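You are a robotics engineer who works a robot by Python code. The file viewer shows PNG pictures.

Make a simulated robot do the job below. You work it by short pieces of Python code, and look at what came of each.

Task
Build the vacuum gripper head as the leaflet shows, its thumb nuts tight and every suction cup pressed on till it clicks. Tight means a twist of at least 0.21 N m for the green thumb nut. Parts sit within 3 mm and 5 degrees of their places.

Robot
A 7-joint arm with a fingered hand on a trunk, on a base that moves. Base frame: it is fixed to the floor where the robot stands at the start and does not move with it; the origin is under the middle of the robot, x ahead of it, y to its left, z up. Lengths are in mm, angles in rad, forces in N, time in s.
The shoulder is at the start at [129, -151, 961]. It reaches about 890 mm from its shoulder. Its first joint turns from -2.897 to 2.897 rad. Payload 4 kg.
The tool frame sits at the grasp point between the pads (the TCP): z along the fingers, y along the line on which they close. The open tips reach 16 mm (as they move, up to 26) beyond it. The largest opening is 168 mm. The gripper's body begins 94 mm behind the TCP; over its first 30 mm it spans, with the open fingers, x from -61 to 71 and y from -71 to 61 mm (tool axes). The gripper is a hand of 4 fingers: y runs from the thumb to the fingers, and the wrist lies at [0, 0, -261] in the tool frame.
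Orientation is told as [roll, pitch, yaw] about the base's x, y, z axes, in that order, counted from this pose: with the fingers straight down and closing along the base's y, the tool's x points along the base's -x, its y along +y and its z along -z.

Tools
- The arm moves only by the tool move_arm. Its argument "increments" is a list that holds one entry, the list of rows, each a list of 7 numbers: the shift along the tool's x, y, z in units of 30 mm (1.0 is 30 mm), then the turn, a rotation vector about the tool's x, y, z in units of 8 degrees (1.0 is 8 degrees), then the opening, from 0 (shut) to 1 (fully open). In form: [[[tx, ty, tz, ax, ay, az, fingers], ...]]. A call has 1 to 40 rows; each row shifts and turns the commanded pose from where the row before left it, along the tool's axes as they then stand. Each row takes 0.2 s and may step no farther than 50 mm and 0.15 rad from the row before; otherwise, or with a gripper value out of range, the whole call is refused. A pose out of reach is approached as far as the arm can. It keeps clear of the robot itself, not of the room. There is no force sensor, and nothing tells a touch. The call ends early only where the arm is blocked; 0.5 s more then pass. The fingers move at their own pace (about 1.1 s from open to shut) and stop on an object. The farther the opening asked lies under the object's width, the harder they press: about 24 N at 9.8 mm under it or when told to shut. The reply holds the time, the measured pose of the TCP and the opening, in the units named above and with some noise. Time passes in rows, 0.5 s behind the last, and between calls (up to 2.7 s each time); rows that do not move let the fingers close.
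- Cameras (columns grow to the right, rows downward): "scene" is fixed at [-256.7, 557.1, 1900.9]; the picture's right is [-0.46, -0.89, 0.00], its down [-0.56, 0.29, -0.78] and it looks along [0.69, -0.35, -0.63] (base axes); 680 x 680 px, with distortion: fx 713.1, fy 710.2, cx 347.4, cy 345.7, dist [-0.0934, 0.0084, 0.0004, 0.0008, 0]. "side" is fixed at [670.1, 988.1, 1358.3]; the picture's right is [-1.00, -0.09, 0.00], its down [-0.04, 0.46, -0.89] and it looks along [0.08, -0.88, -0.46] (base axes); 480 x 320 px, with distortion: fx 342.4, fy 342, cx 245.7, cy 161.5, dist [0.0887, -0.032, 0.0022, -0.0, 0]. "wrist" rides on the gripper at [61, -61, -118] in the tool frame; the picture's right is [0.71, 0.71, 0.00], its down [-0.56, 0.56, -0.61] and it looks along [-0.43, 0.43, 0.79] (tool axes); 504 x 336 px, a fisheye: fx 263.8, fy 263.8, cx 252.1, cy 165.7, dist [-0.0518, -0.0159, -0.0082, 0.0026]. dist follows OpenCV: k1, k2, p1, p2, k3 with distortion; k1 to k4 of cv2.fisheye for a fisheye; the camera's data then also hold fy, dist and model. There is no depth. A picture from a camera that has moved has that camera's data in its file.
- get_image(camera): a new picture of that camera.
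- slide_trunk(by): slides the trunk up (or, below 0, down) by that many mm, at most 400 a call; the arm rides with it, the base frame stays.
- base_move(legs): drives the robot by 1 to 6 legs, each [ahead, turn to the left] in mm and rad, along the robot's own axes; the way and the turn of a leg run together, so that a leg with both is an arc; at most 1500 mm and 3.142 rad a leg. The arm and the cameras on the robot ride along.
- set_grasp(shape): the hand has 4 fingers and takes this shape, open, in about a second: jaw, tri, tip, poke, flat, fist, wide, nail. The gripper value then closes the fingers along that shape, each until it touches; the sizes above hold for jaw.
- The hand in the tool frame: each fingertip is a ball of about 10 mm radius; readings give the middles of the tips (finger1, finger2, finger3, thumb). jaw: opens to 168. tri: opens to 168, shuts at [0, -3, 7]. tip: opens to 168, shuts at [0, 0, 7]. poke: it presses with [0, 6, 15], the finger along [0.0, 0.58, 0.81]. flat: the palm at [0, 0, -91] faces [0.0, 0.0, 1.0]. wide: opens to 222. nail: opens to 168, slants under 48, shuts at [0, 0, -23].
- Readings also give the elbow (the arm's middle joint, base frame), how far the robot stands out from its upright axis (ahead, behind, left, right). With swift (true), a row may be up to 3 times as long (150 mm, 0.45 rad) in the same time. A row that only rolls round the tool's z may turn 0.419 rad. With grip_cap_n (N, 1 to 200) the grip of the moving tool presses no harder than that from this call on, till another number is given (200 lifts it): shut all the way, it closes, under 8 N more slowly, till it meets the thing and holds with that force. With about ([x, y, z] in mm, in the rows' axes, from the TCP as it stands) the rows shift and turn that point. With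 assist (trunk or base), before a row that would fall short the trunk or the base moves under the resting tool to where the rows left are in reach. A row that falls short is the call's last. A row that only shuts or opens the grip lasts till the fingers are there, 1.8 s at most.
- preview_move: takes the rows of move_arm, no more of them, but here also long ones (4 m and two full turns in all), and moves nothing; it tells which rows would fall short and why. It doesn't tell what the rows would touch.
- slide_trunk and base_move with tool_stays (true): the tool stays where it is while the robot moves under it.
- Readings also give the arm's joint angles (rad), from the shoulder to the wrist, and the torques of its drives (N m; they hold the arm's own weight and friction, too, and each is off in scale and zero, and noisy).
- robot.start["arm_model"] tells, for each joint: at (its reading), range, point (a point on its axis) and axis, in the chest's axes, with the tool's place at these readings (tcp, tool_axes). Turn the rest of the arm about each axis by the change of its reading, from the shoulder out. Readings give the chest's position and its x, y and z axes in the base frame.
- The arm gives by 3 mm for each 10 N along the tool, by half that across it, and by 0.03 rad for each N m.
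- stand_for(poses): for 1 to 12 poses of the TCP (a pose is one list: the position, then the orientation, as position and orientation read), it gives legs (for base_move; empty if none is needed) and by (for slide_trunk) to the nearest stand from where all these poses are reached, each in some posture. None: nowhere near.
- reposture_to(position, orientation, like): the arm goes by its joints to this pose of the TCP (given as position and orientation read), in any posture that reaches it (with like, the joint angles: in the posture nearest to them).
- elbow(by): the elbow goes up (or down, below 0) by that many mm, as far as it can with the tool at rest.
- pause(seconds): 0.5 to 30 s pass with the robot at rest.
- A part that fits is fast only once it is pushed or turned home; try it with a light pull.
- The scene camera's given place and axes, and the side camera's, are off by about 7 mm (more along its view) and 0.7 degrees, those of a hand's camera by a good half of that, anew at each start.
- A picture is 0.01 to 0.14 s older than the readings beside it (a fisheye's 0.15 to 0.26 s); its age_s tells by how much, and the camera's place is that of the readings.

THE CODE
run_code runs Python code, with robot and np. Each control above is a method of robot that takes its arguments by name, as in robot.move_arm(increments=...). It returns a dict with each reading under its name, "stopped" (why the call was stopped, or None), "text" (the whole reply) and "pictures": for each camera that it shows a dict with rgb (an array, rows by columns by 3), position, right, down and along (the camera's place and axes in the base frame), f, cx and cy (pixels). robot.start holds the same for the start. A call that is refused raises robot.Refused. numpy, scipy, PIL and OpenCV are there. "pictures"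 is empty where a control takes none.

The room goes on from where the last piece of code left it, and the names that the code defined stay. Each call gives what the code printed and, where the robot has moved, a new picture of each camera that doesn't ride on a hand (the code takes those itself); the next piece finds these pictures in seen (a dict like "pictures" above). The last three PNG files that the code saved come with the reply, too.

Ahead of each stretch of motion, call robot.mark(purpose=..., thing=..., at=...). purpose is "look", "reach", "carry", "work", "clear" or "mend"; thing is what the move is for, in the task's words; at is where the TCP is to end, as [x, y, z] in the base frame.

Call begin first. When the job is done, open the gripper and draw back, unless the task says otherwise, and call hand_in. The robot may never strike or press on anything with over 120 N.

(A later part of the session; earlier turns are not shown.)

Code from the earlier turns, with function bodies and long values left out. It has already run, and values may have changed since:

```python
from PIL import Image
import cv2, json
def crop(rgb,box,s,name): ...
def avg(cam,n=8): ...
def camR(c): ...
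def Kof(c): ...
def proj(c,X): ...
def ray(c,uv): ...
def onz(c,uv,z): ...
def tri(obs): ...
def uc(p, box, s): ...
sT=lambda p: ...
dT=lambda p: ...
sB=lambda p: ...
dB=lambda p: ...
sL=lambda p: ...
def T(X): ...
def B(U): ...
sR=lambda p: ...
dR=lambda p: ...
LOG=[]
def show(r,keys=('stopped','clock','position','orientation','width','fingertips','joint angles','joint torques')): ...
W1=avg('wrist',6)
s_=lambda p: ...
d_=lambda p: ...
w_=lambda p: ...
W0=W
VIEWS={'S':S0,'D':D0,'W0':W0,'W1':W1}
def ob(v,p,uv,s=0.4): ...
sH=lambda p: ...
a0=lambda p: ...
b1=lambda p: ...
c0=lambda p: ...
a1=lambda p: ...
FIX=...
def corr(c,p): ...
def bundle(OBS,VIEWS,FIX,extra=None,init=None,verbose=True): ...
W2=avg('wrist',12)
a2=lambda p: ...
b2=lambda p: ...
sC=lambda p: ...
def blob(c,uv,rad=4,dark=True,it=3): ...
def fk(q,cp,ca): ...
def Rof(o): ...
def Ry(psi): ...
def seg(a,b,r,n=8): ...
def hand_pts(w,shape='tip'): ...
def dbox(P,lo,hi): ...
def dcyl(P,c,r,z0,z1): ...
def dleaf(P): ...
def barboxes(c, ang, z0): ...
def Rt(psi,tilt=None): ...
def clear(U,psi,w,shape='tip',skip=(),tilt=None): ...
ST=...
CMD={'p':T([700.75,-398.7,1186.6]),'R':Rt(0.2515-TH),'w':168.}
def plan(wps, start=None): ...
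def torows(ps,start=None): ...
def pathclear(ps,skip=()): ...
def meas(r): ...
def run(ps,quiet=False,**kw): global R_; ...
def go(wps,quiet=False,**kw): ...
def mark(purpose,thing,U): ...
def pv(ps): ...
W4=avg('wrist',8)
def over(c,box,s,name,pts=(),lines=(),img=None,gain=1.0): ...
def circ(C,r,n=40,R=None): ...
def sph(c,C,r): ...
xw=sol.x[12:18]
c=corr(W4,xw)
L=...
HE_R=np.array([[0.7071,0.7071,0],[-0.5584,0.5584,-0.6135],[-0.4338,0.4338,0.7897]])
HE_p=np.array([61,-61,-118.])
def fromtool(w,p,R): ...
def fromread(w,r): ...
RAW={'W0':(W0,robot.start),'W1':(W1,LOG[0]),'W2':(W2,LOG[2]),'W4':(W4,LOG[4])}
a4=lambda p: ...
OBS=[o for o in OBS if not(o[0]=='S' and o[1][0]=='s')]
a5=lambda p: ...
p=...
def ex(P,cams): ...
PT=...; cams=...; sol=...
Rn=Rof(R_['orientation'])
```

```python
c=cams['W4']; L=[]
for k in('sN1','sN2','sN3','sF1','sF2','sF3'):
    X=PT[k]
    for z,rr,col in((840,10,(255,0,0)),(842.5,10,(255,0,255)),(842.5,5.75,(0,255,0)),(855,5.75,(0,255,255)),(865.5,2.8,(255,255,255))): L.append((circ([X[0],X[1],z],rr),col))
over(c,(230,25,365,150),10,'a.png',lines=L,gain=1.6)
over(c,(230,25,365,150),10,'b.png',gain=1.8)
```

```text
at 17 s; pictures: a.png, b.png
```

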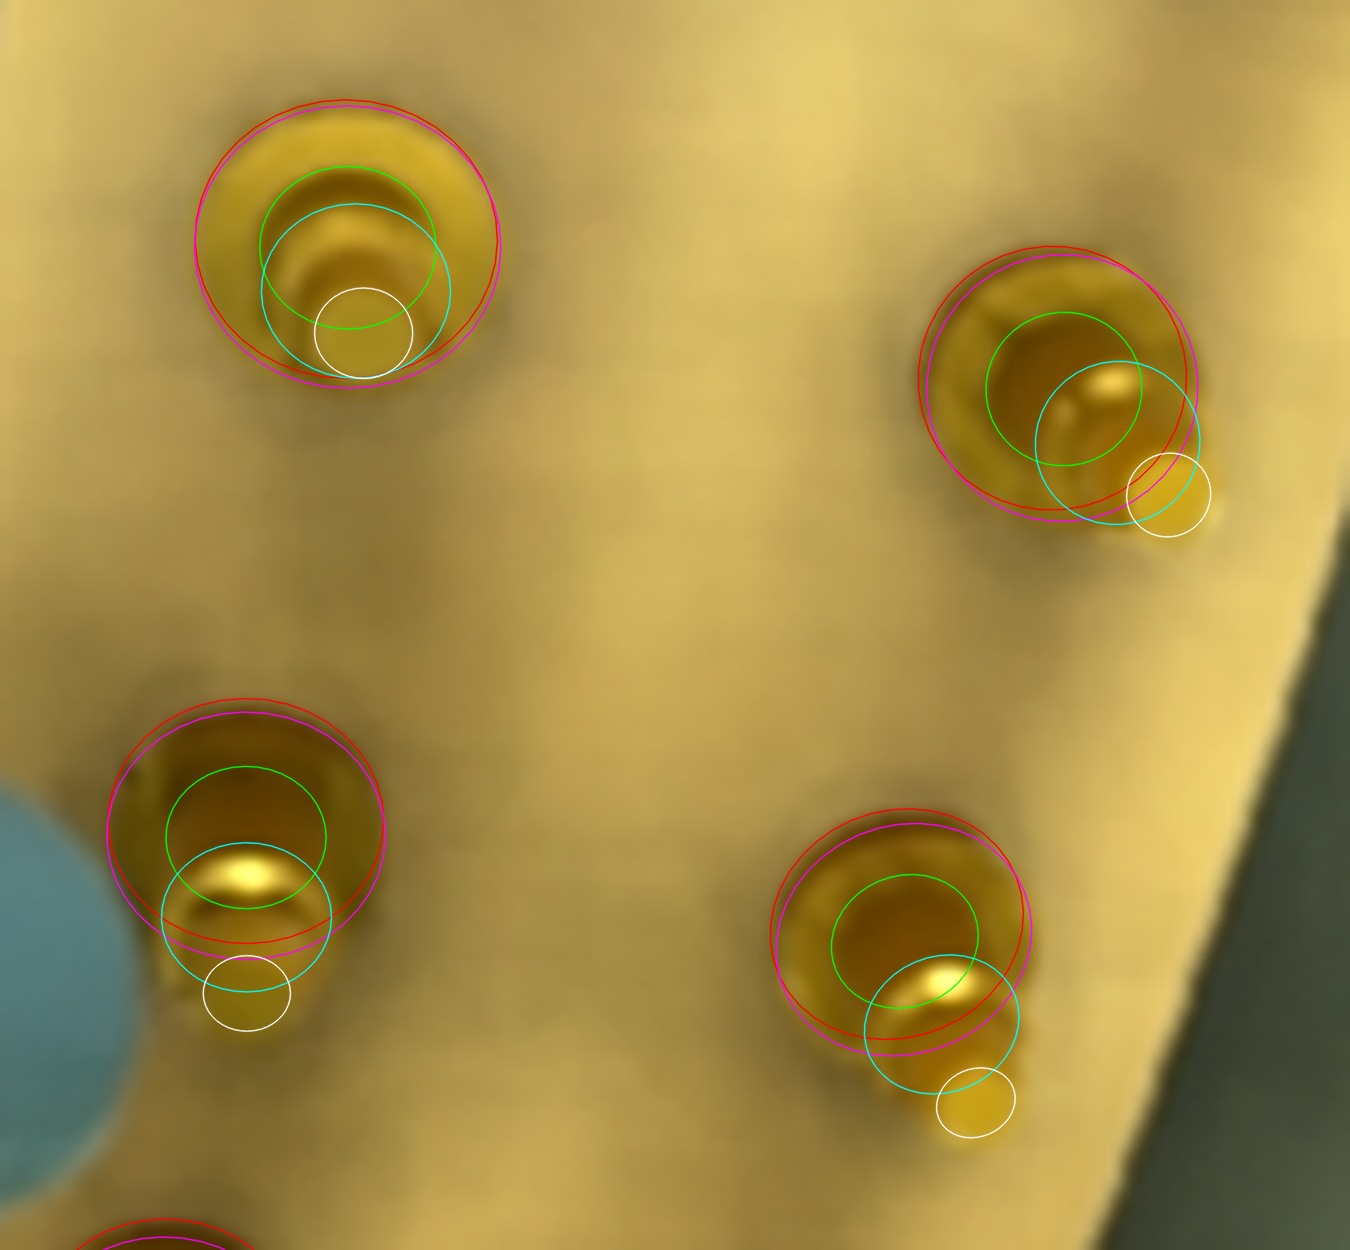

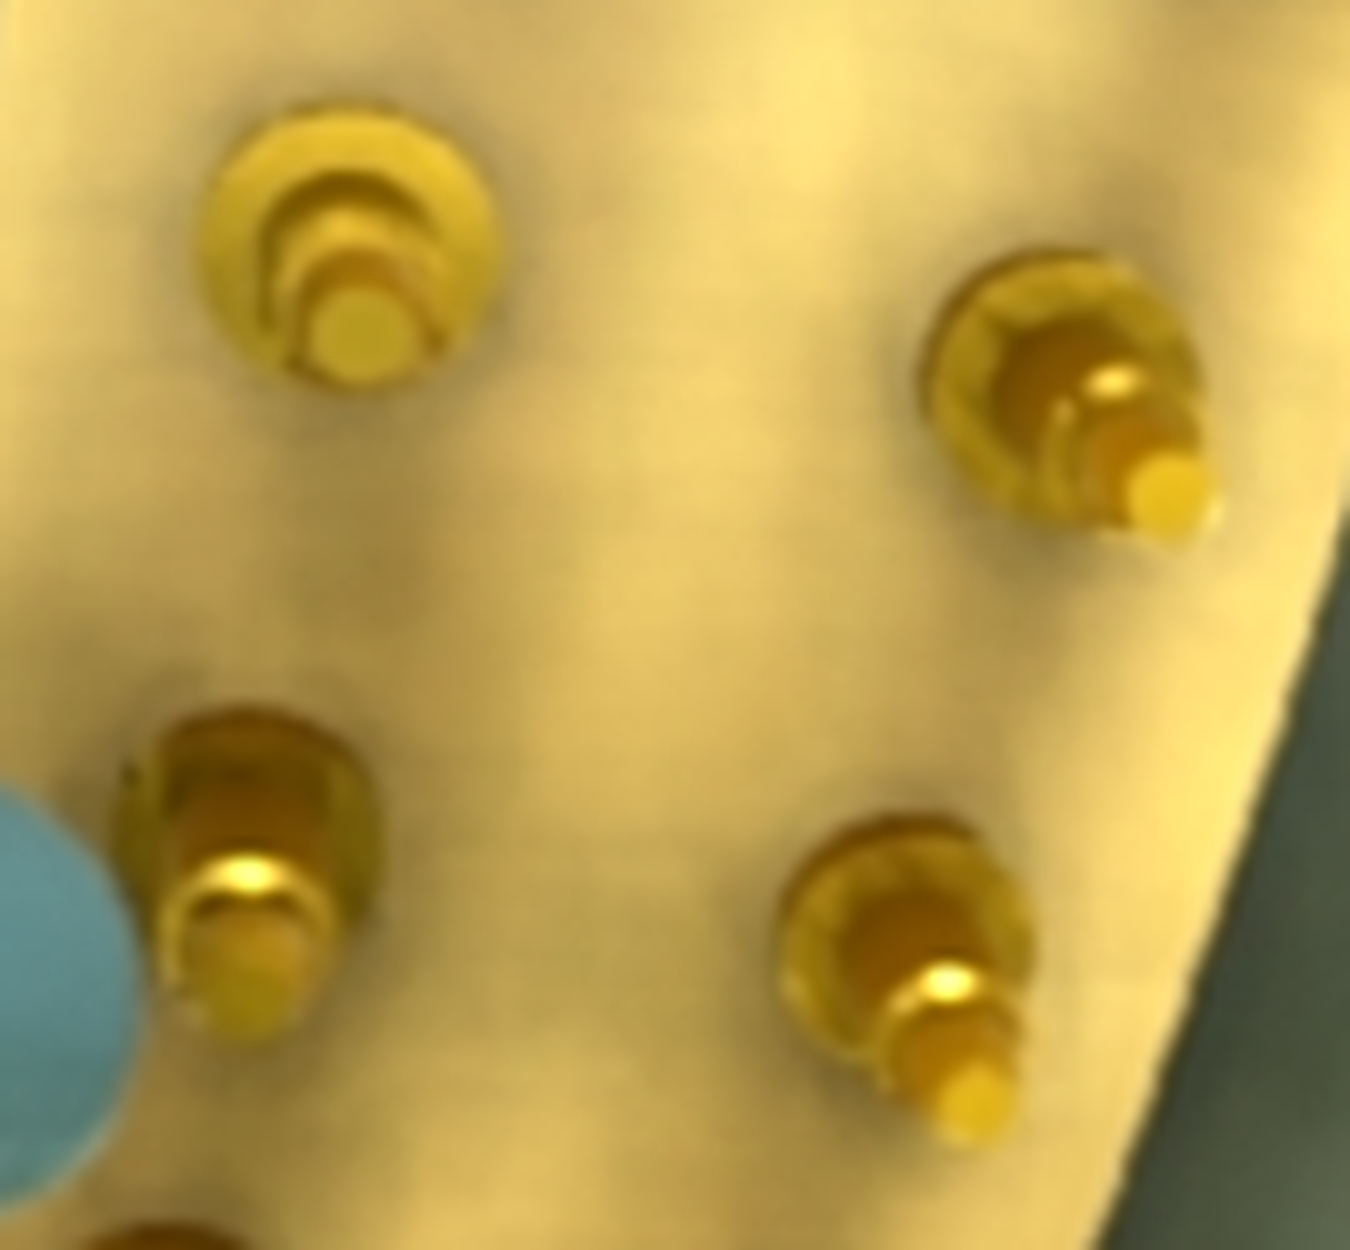

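```python
XW=sol.x[12:18].copy()
def wrist(n=6):
    w=avg('wrist',n); c=corr(fromread(w,R_),XW); c['raw']=w; c['read']=R_; c['cmd']=dict(CMD); return c
def stemlines(U,zc=843.):
    # U: table-frame point of the collar's top centre
    return [(circ(B(np.array(U)+[0,0,z]),rr),col) for z,rr,col in((0,10,(255,0,255)),(14,5.75,(0,255,255)),(23,2.8,(255,255,255)))]
mark('reach','brass stem',(693.5,-532.7,859))
go([dict(p=(693.5,-532.7,859),w=28,v=20)])
c=W5=wrist()
L=stemlines((693.6,-532.5,843))+stemlines((684.4,-488.8,843))+stemlines((742.6,-522.3,843))
over(c,(170,40,370,230),7,'a.png',lines=L,gain=1.5)
```

```text
t=18.1 rows=3 cmd=[ 693.5 -532.7  859. ] err=[ 0.79 -0.11 -0.8 ] rot=[-3.98 -1.46  3.43] w=29.7 tips=[[123.5, -0.2, -11.9], [0.5, 20.7, 6.5], [-122.2, 0.1, -12.3], [0.0, -23.4, 5.8]] q=[0.674, -0.389, 0.204, 2.414, 0.002, 0.524, 0.147] tq=[-0.16, -0.16, -8.42, -3.96, 0.0, 0.15, -0.01] trunk=5.0
at 18 s; pictures: scene, side, a.png
```

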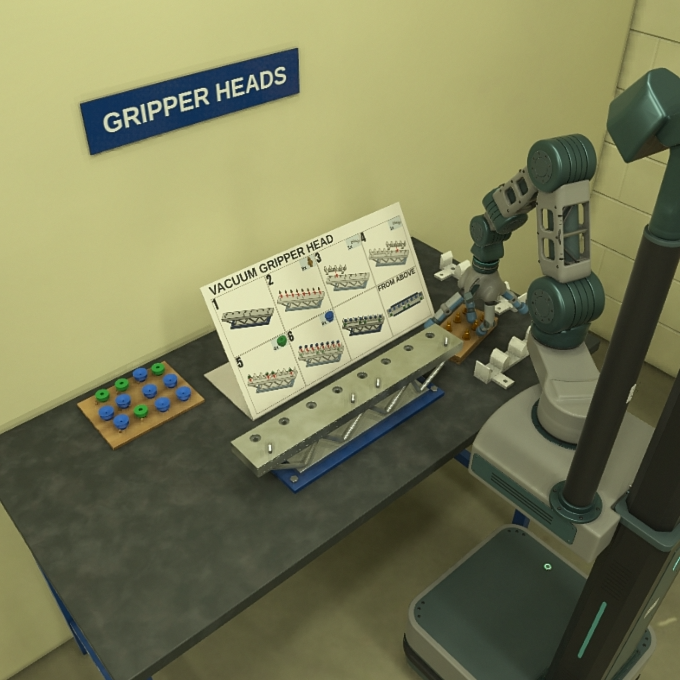

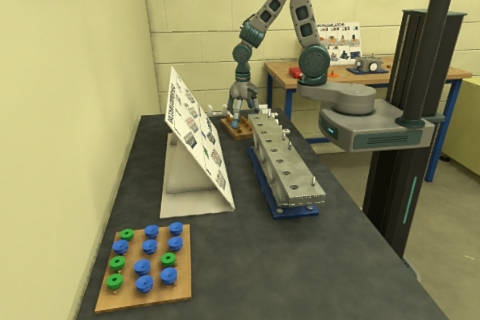

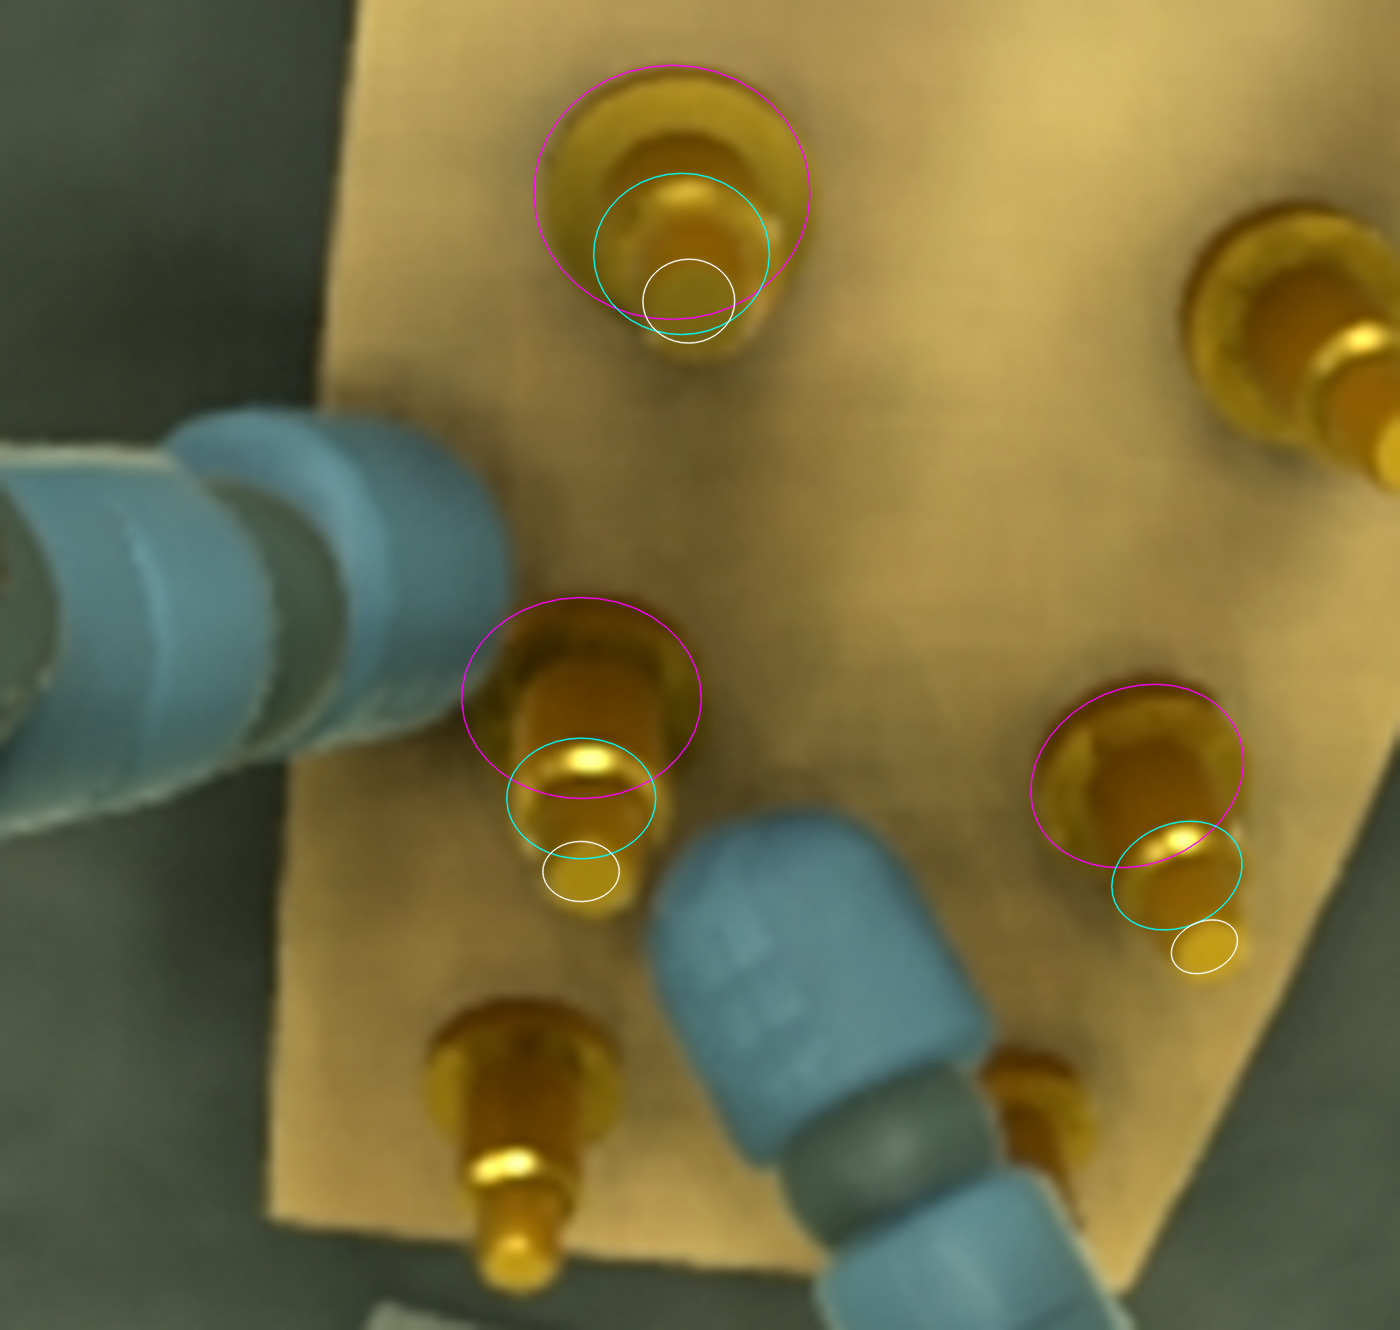

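```python
def grip(w,**kw):
    return run([dict(p=CMD['p'].copy(),R=CMD['R'].copy(),w=w)],**kw)
grip(0,grip_cap_n=12)
c=W6=wrist()
L=stemlines((693.6,-532.5,843))+stemlines((684.4,-488.8,843))+stemlines((742.6,-522.3,843))
over(c,(170,40,370,230),7,'a.png',lines=L,gain=1.5)
```

```text
t=19.1 rows=1 cmd=[ 693.5 -532.7  859. ] err=[-0.13 -0.08  1.8 ] rot=[-3.01 -4.12  4.43] w=4.4 tips=[[123.9, -0.7, -13.4], [-0.8, 13.6, 8.1], [-124.4, -0.4, -13.2], [0.0, -14.0, 8.5]] q=[0.674, -0.391, 0.197, 2.414, 0.002, 0.527, 0.147] tq=[-0.36, 0.06, -6.92, -3.29, -0.07, 0.14, 0.0] trunk=5.0
at 19 s; pictures: scene, side, a.png
```

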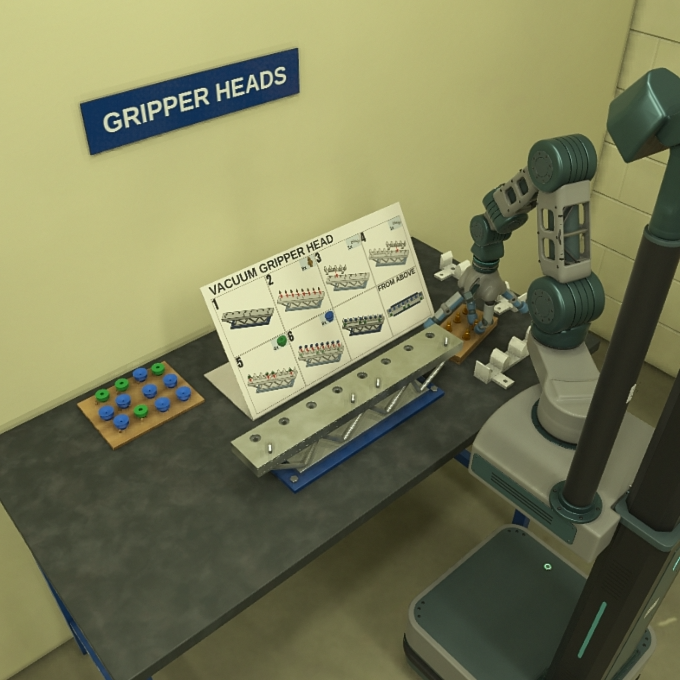

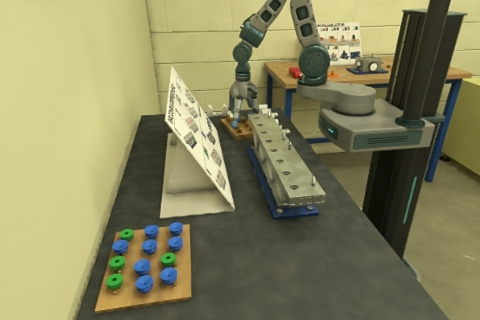

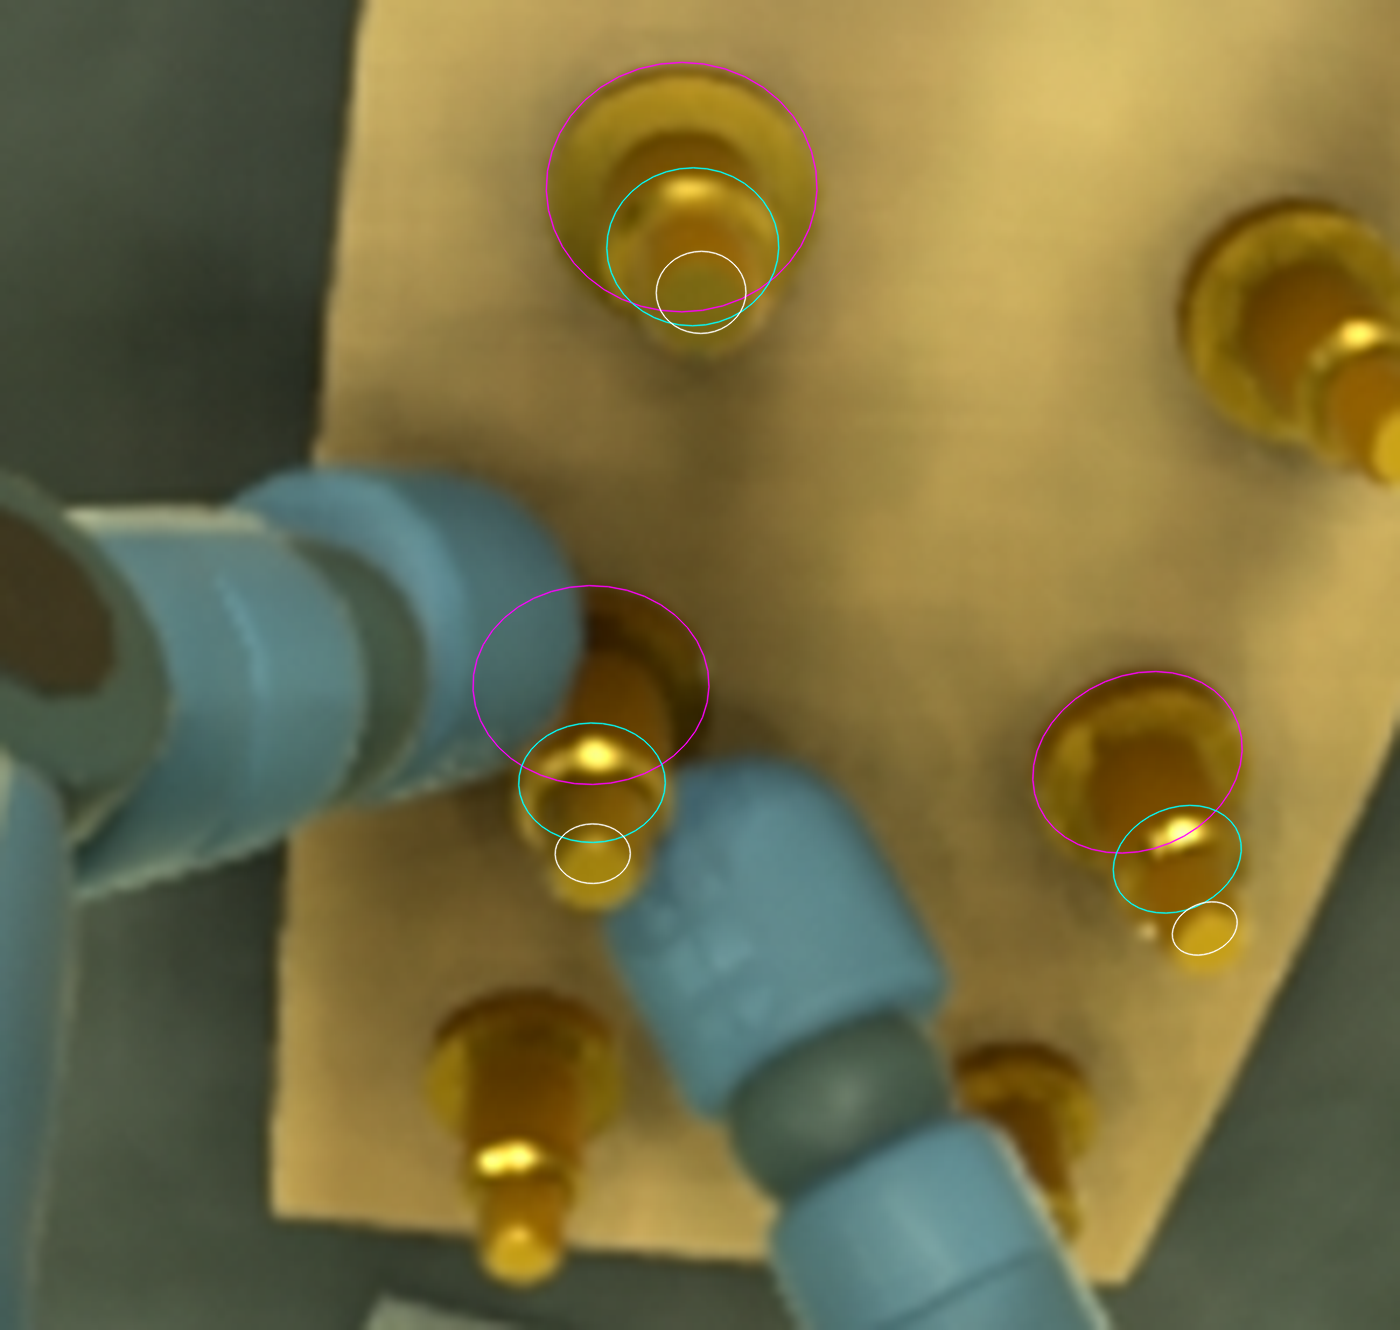

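```python
mark('carry','brass stem',(693.5,-532.7,905))
go([dict(p=(693.5,-532.7,880),v=8),dict(p=(693.5,-532.7,905),v=20)])
c=W7=wrist()
p,Rm=meas(R_)
L=stemlines(p+[0,0,-17.8])+stemlines((684.4,-488.8,843))+stemlines((742.6,-522.3,843))
over(c,(170,40,370,230),7,'a.png',lines=L,gain=1.5)
D=corr(avg('side',8),sol.x[6:12]); over(D,(215,70,275,145),14,'b.png',gain=1.2)
S=corr(avg('scene',8),sol.x[0:6]); over(S,(445,275,505,345),14,'c.png',gain=1.2)
```

```text
t=20.6 rows=5 cmd=[ 693.5 -532.7  905. ] err=[ 0.68  0.23 -1.3 ] rot=[-2.17 -2.3   4.43] w=6.2 tips=[[102.8, 0.9, 2.6], [0.0, 12.3, 7.0], [-102.9, -0.7, 3.0], [0.3, -13.0, 5.6]] q=[0.672, -0.387, 0.051, 2.382, 0.003, 0.707, 0.147] tq=[-0.62, 0.4, -7.4, -5.47, -0.04, 0.02, -0.01] trunk=5.0
at 21 s; pictures: scene, side, a.png, b.png, c.png
```

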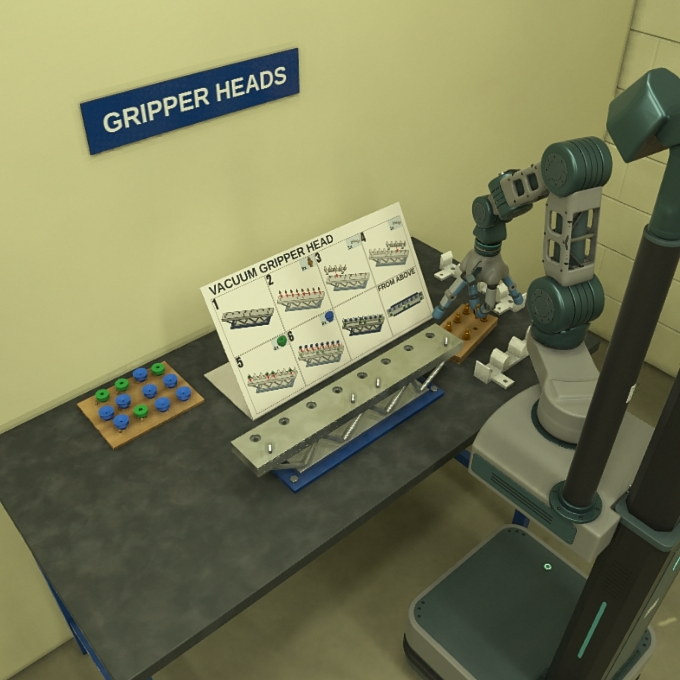

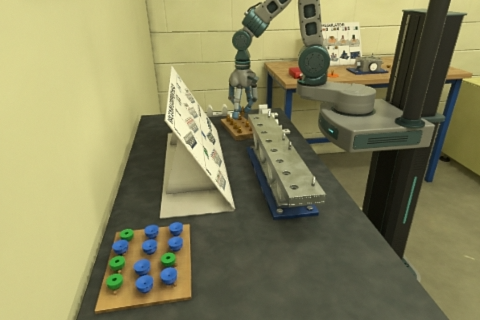

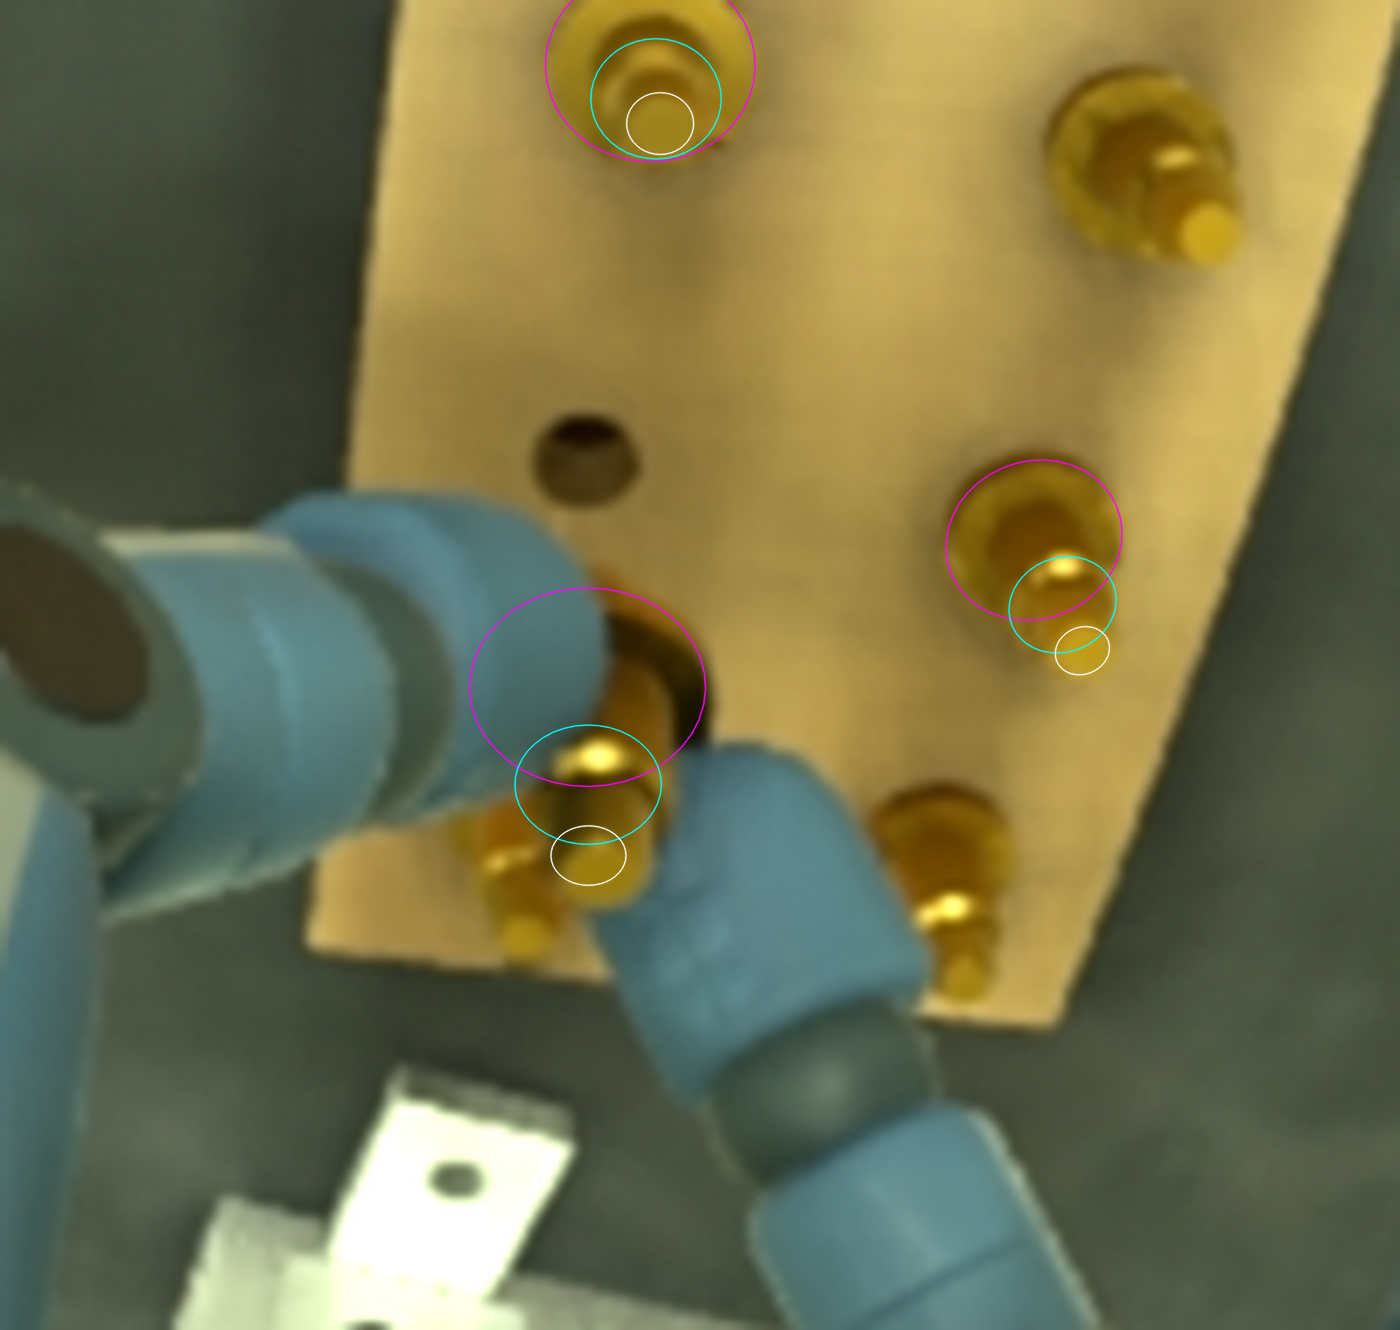

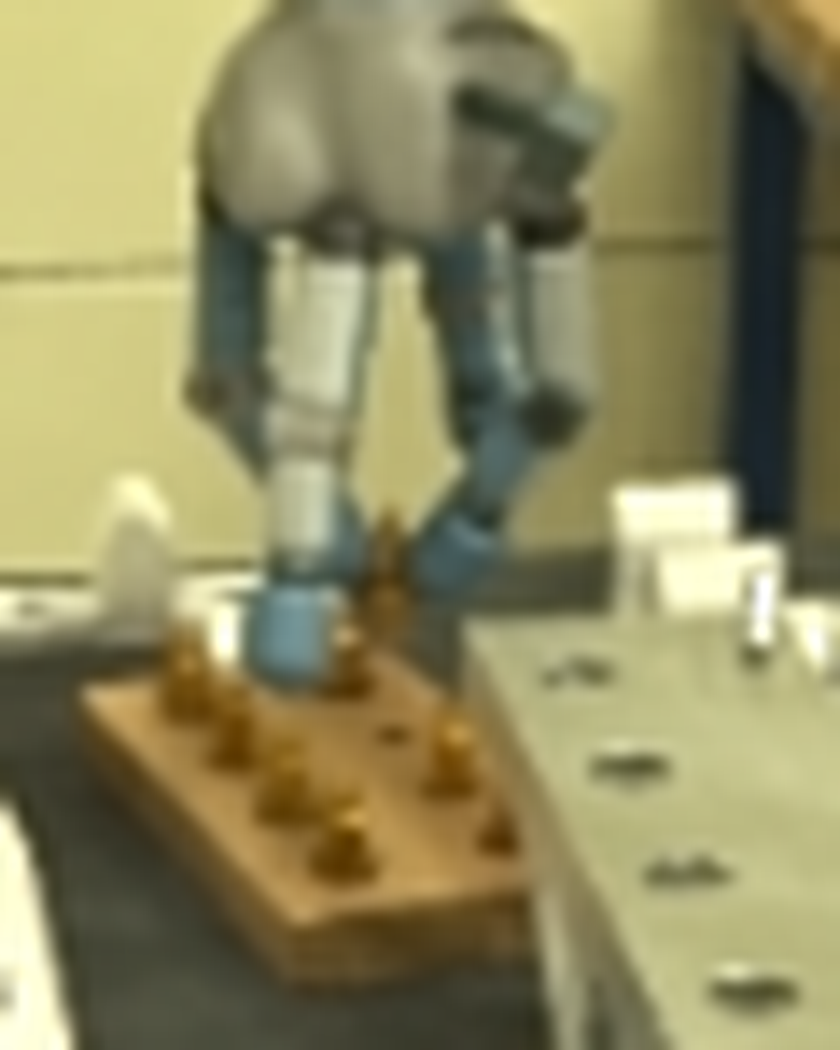

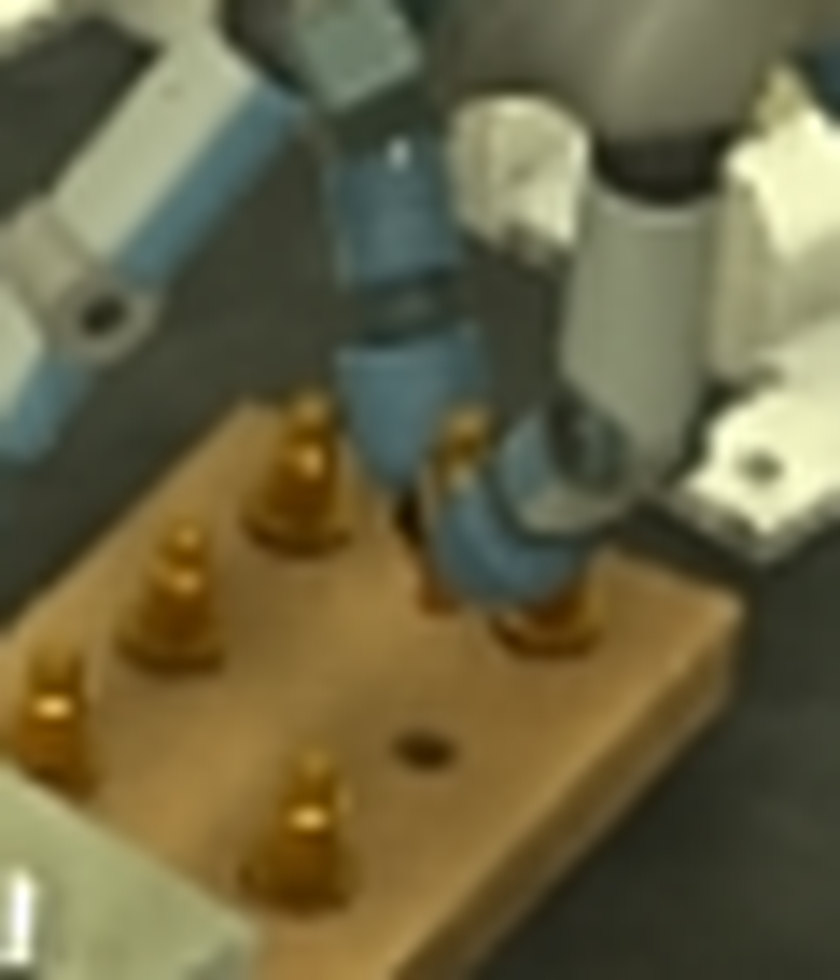

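```python
ps=plan([dict(p=(692,-525,1003),b=50),dict(p=(677.4,125.8,998))])
pv(ps)
mark('carry','brass stem',(677.4,125.8,998))
run(ps)
c=W8=wrist(8)
p,Rm=meas(R_)
def holelines(U): return [(circ(B(U),10.75),(0,255,0)),(circ(B(np.array(U)+[0,0,-3]),5),(0,255,0))]
L=stemlines(p+[0,0,-17.8])+holelines((677.4,125.8,928.4))+holelines((677.4,58.6,928.4))
over(c,(170,40,370,230),7,'a.png',lines=L,gain=1.2)
over(c,(0,0,504,336),3,'b.png')
D=corr(avg('side',8),sol.x[6:12]); over(D,(260,130,340,210),14,'c.png',gain=1.2)
```

```text
18 (41.5, 'stud0', 17) every row is in reach
fingertips at the last pose, as now bent (base frame): [[642.0, 393.0, 995.0], [636.0, 289.0, 991.0], [605.0, 190.0, 995.0], [611.0, 294.0, 992.0]]
t=24.7 rows=18 cmd=[677.4 125.8 998. ] err=[-0.22  1.72 -1.9 ] rot=[-1.39  1.75 -0.57] w=5.8 tips=[[98.8, -0.3, 4.6], [-0.3, 12.5, 7.0], [-97.9, 0.3, 5.1], [0.4, -13.2, 7.3]] q=[-0.661, -0.358, 0.52, 1.356, 0.002, 1.269, 1.452] tq=[0.16, -0.33, -14.69, -6.77, -0.03, -0.06, 0.01] trunk=5.0
at 25 s; pictures: scene, side, a.png, b.png, c.png
```

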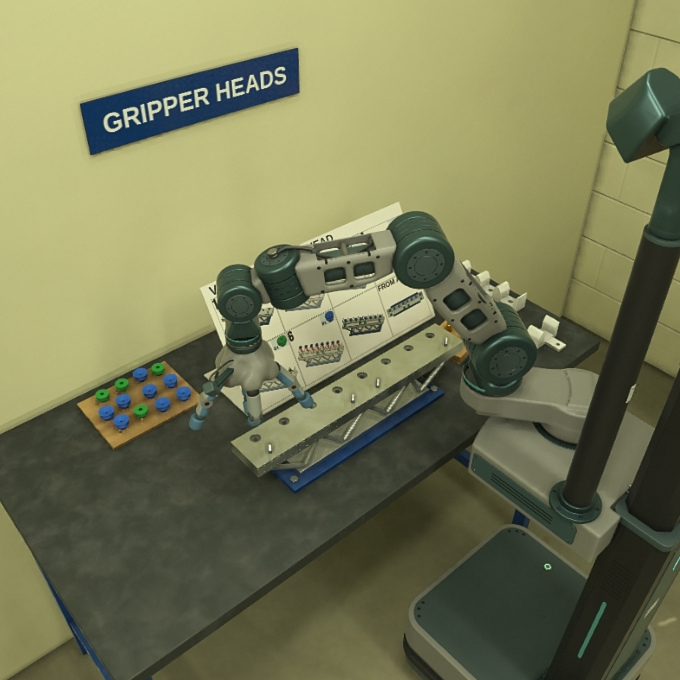

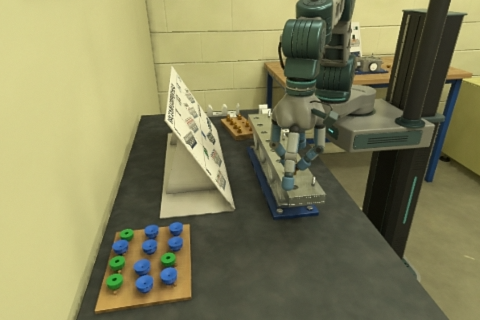

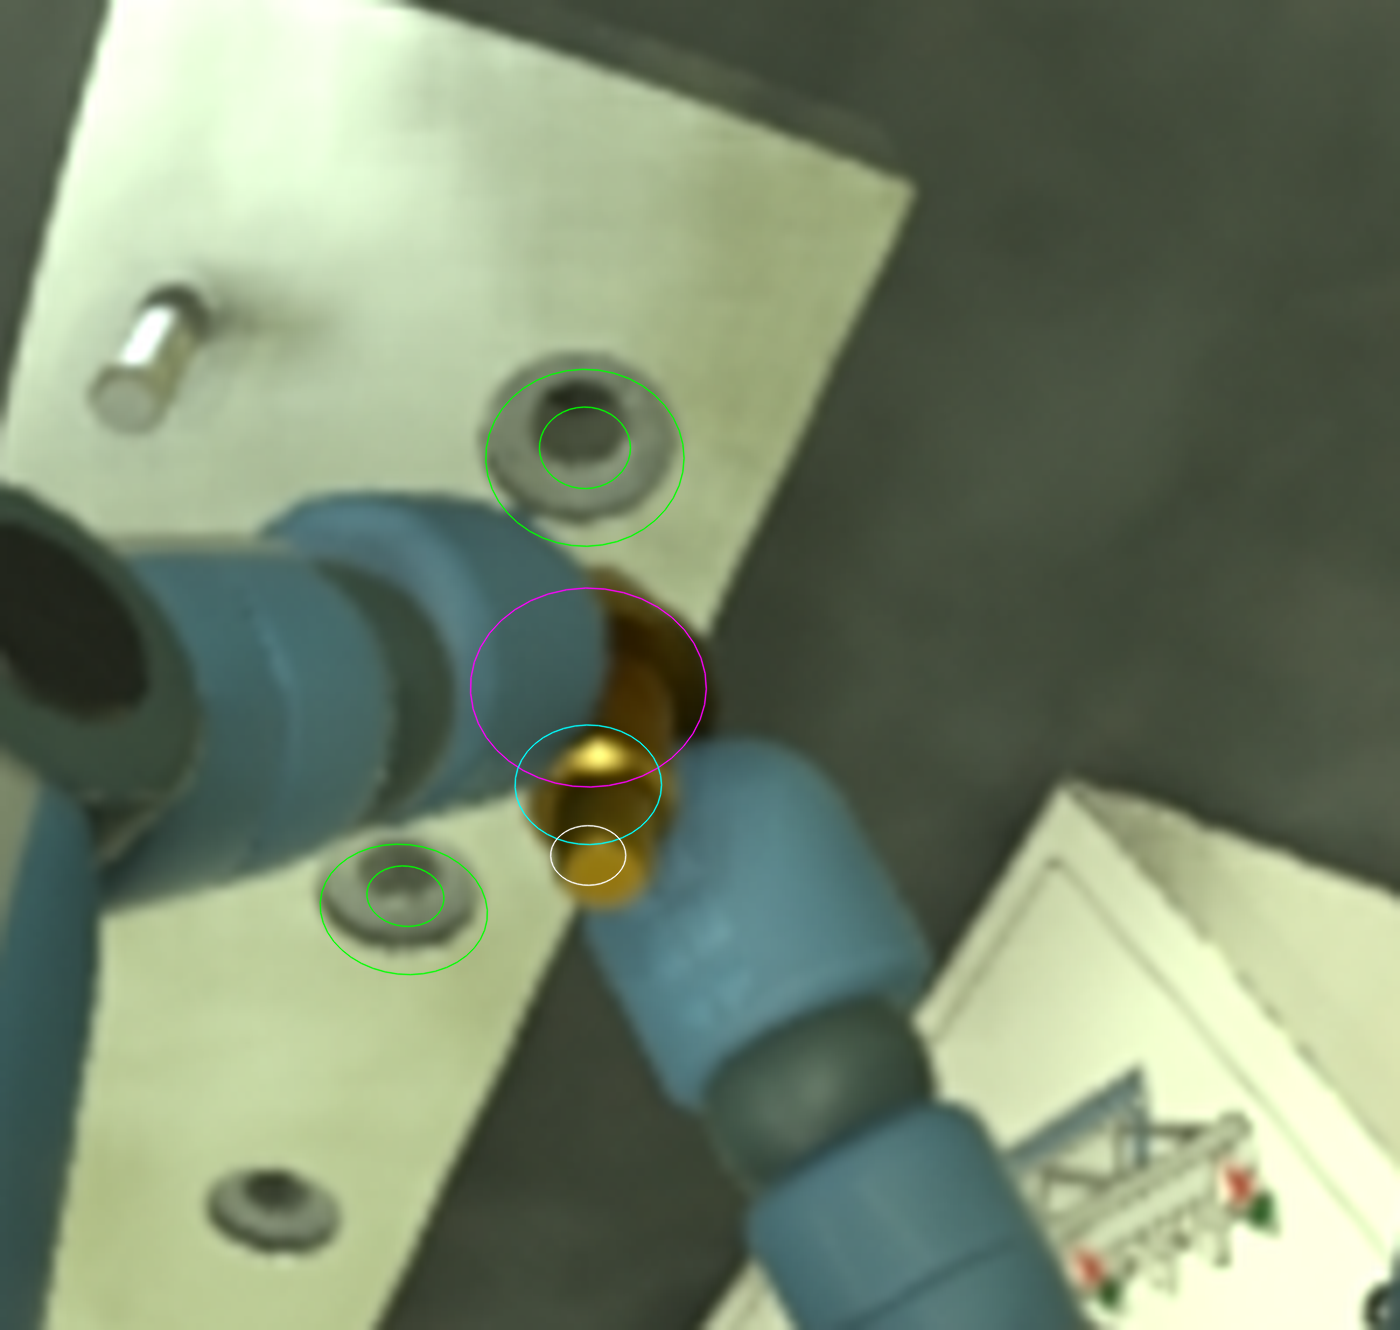

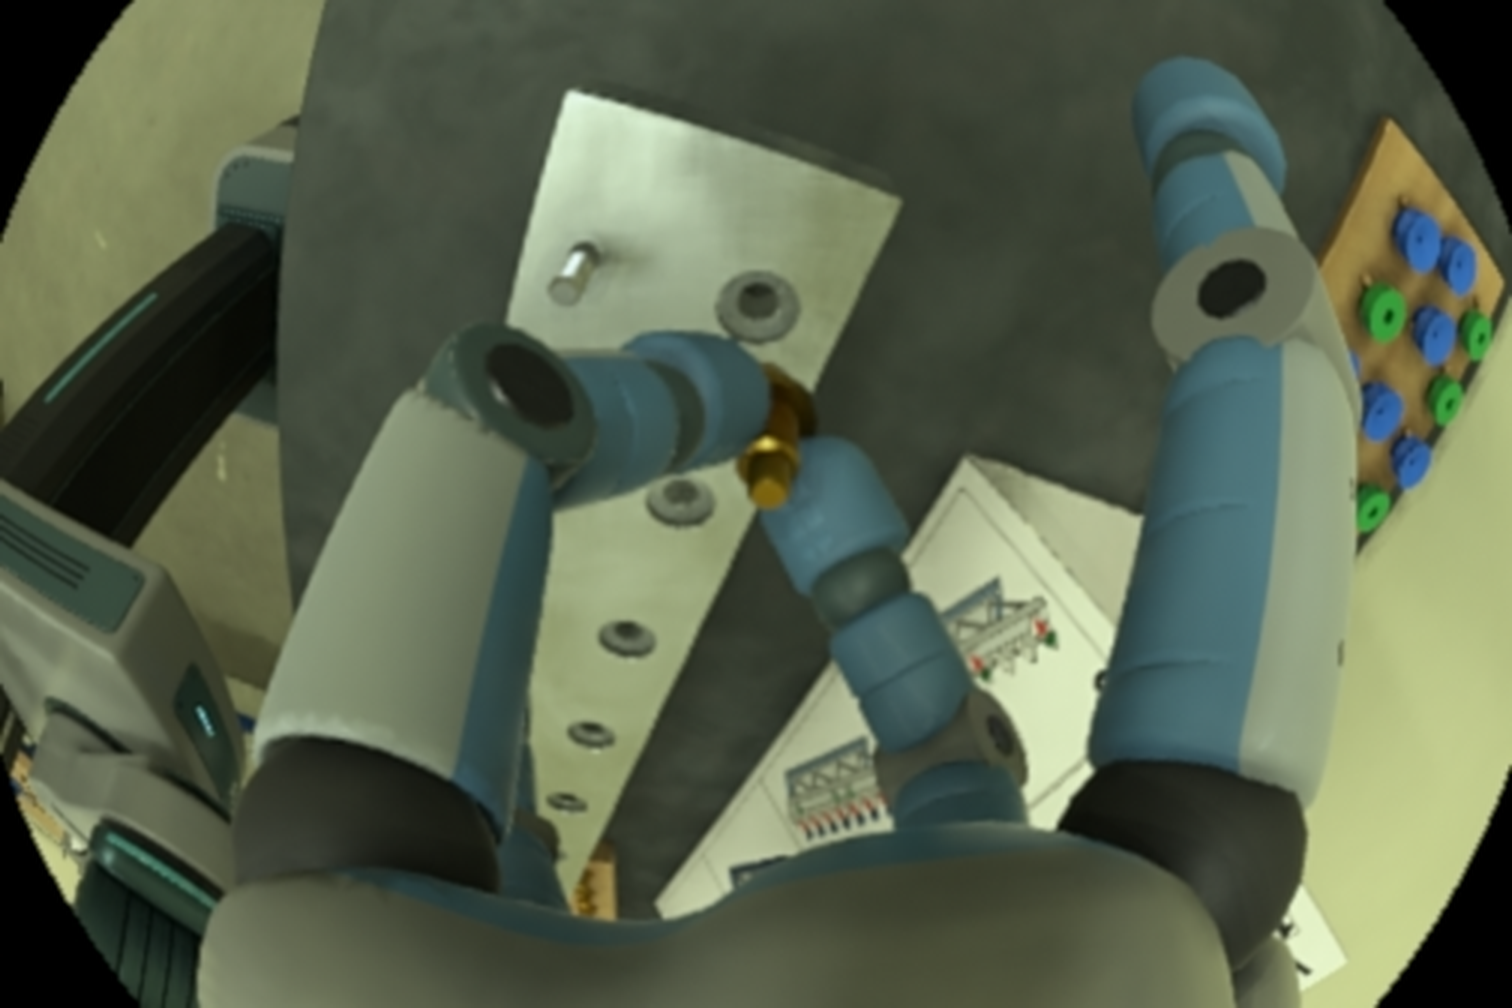

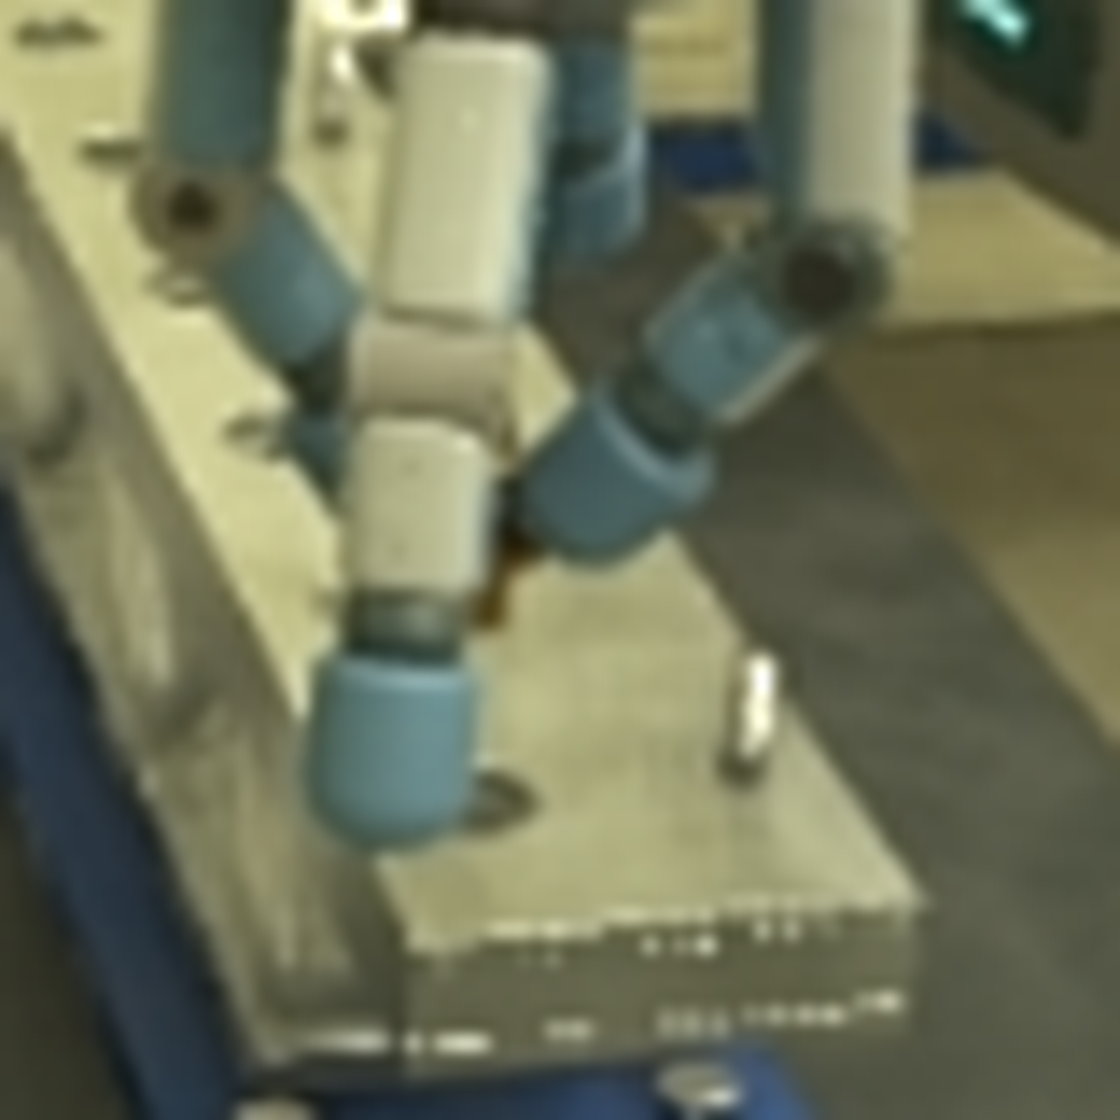

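```python
w=robot.get_image(camera='wrist'); print(w['text'],w['pictures']['wrist']['age_s'],w['pictures']['wrist']['position'],W8['raw']['position'])
c=wrist(8)
def shift(a,b,box):
    A=a['f64'][box[1]:box[3],box[0]:box[2]].mean(2).astype(np.float32); Bm=b['f64'][box[1]:box[3],box[0]:box[2]].mean(2).astype(np.float32)
    M=np.eye(2,3,dtype=np.float32); cv2.findTransformECC(A,Bm,M,cv2.MOTION_TRANSLATION,(3,100,1e-6),None,3); return M[:,2]
print(shift(W8,c,(180,20,310,110)))
print([robot.get_image(camera='wrist')['pictures']['wrist']['age_s'] for i in range(5)])
```

```text
taken 0.19 [ 574.6  361.6 1115.4] [ 574.6  361.6 1115.4]
[ 0. -0.]
[0.19, 0.19, 0.19, 0.19, 0.19]
at 25 s; pictures: none, as the robot has not moved
```

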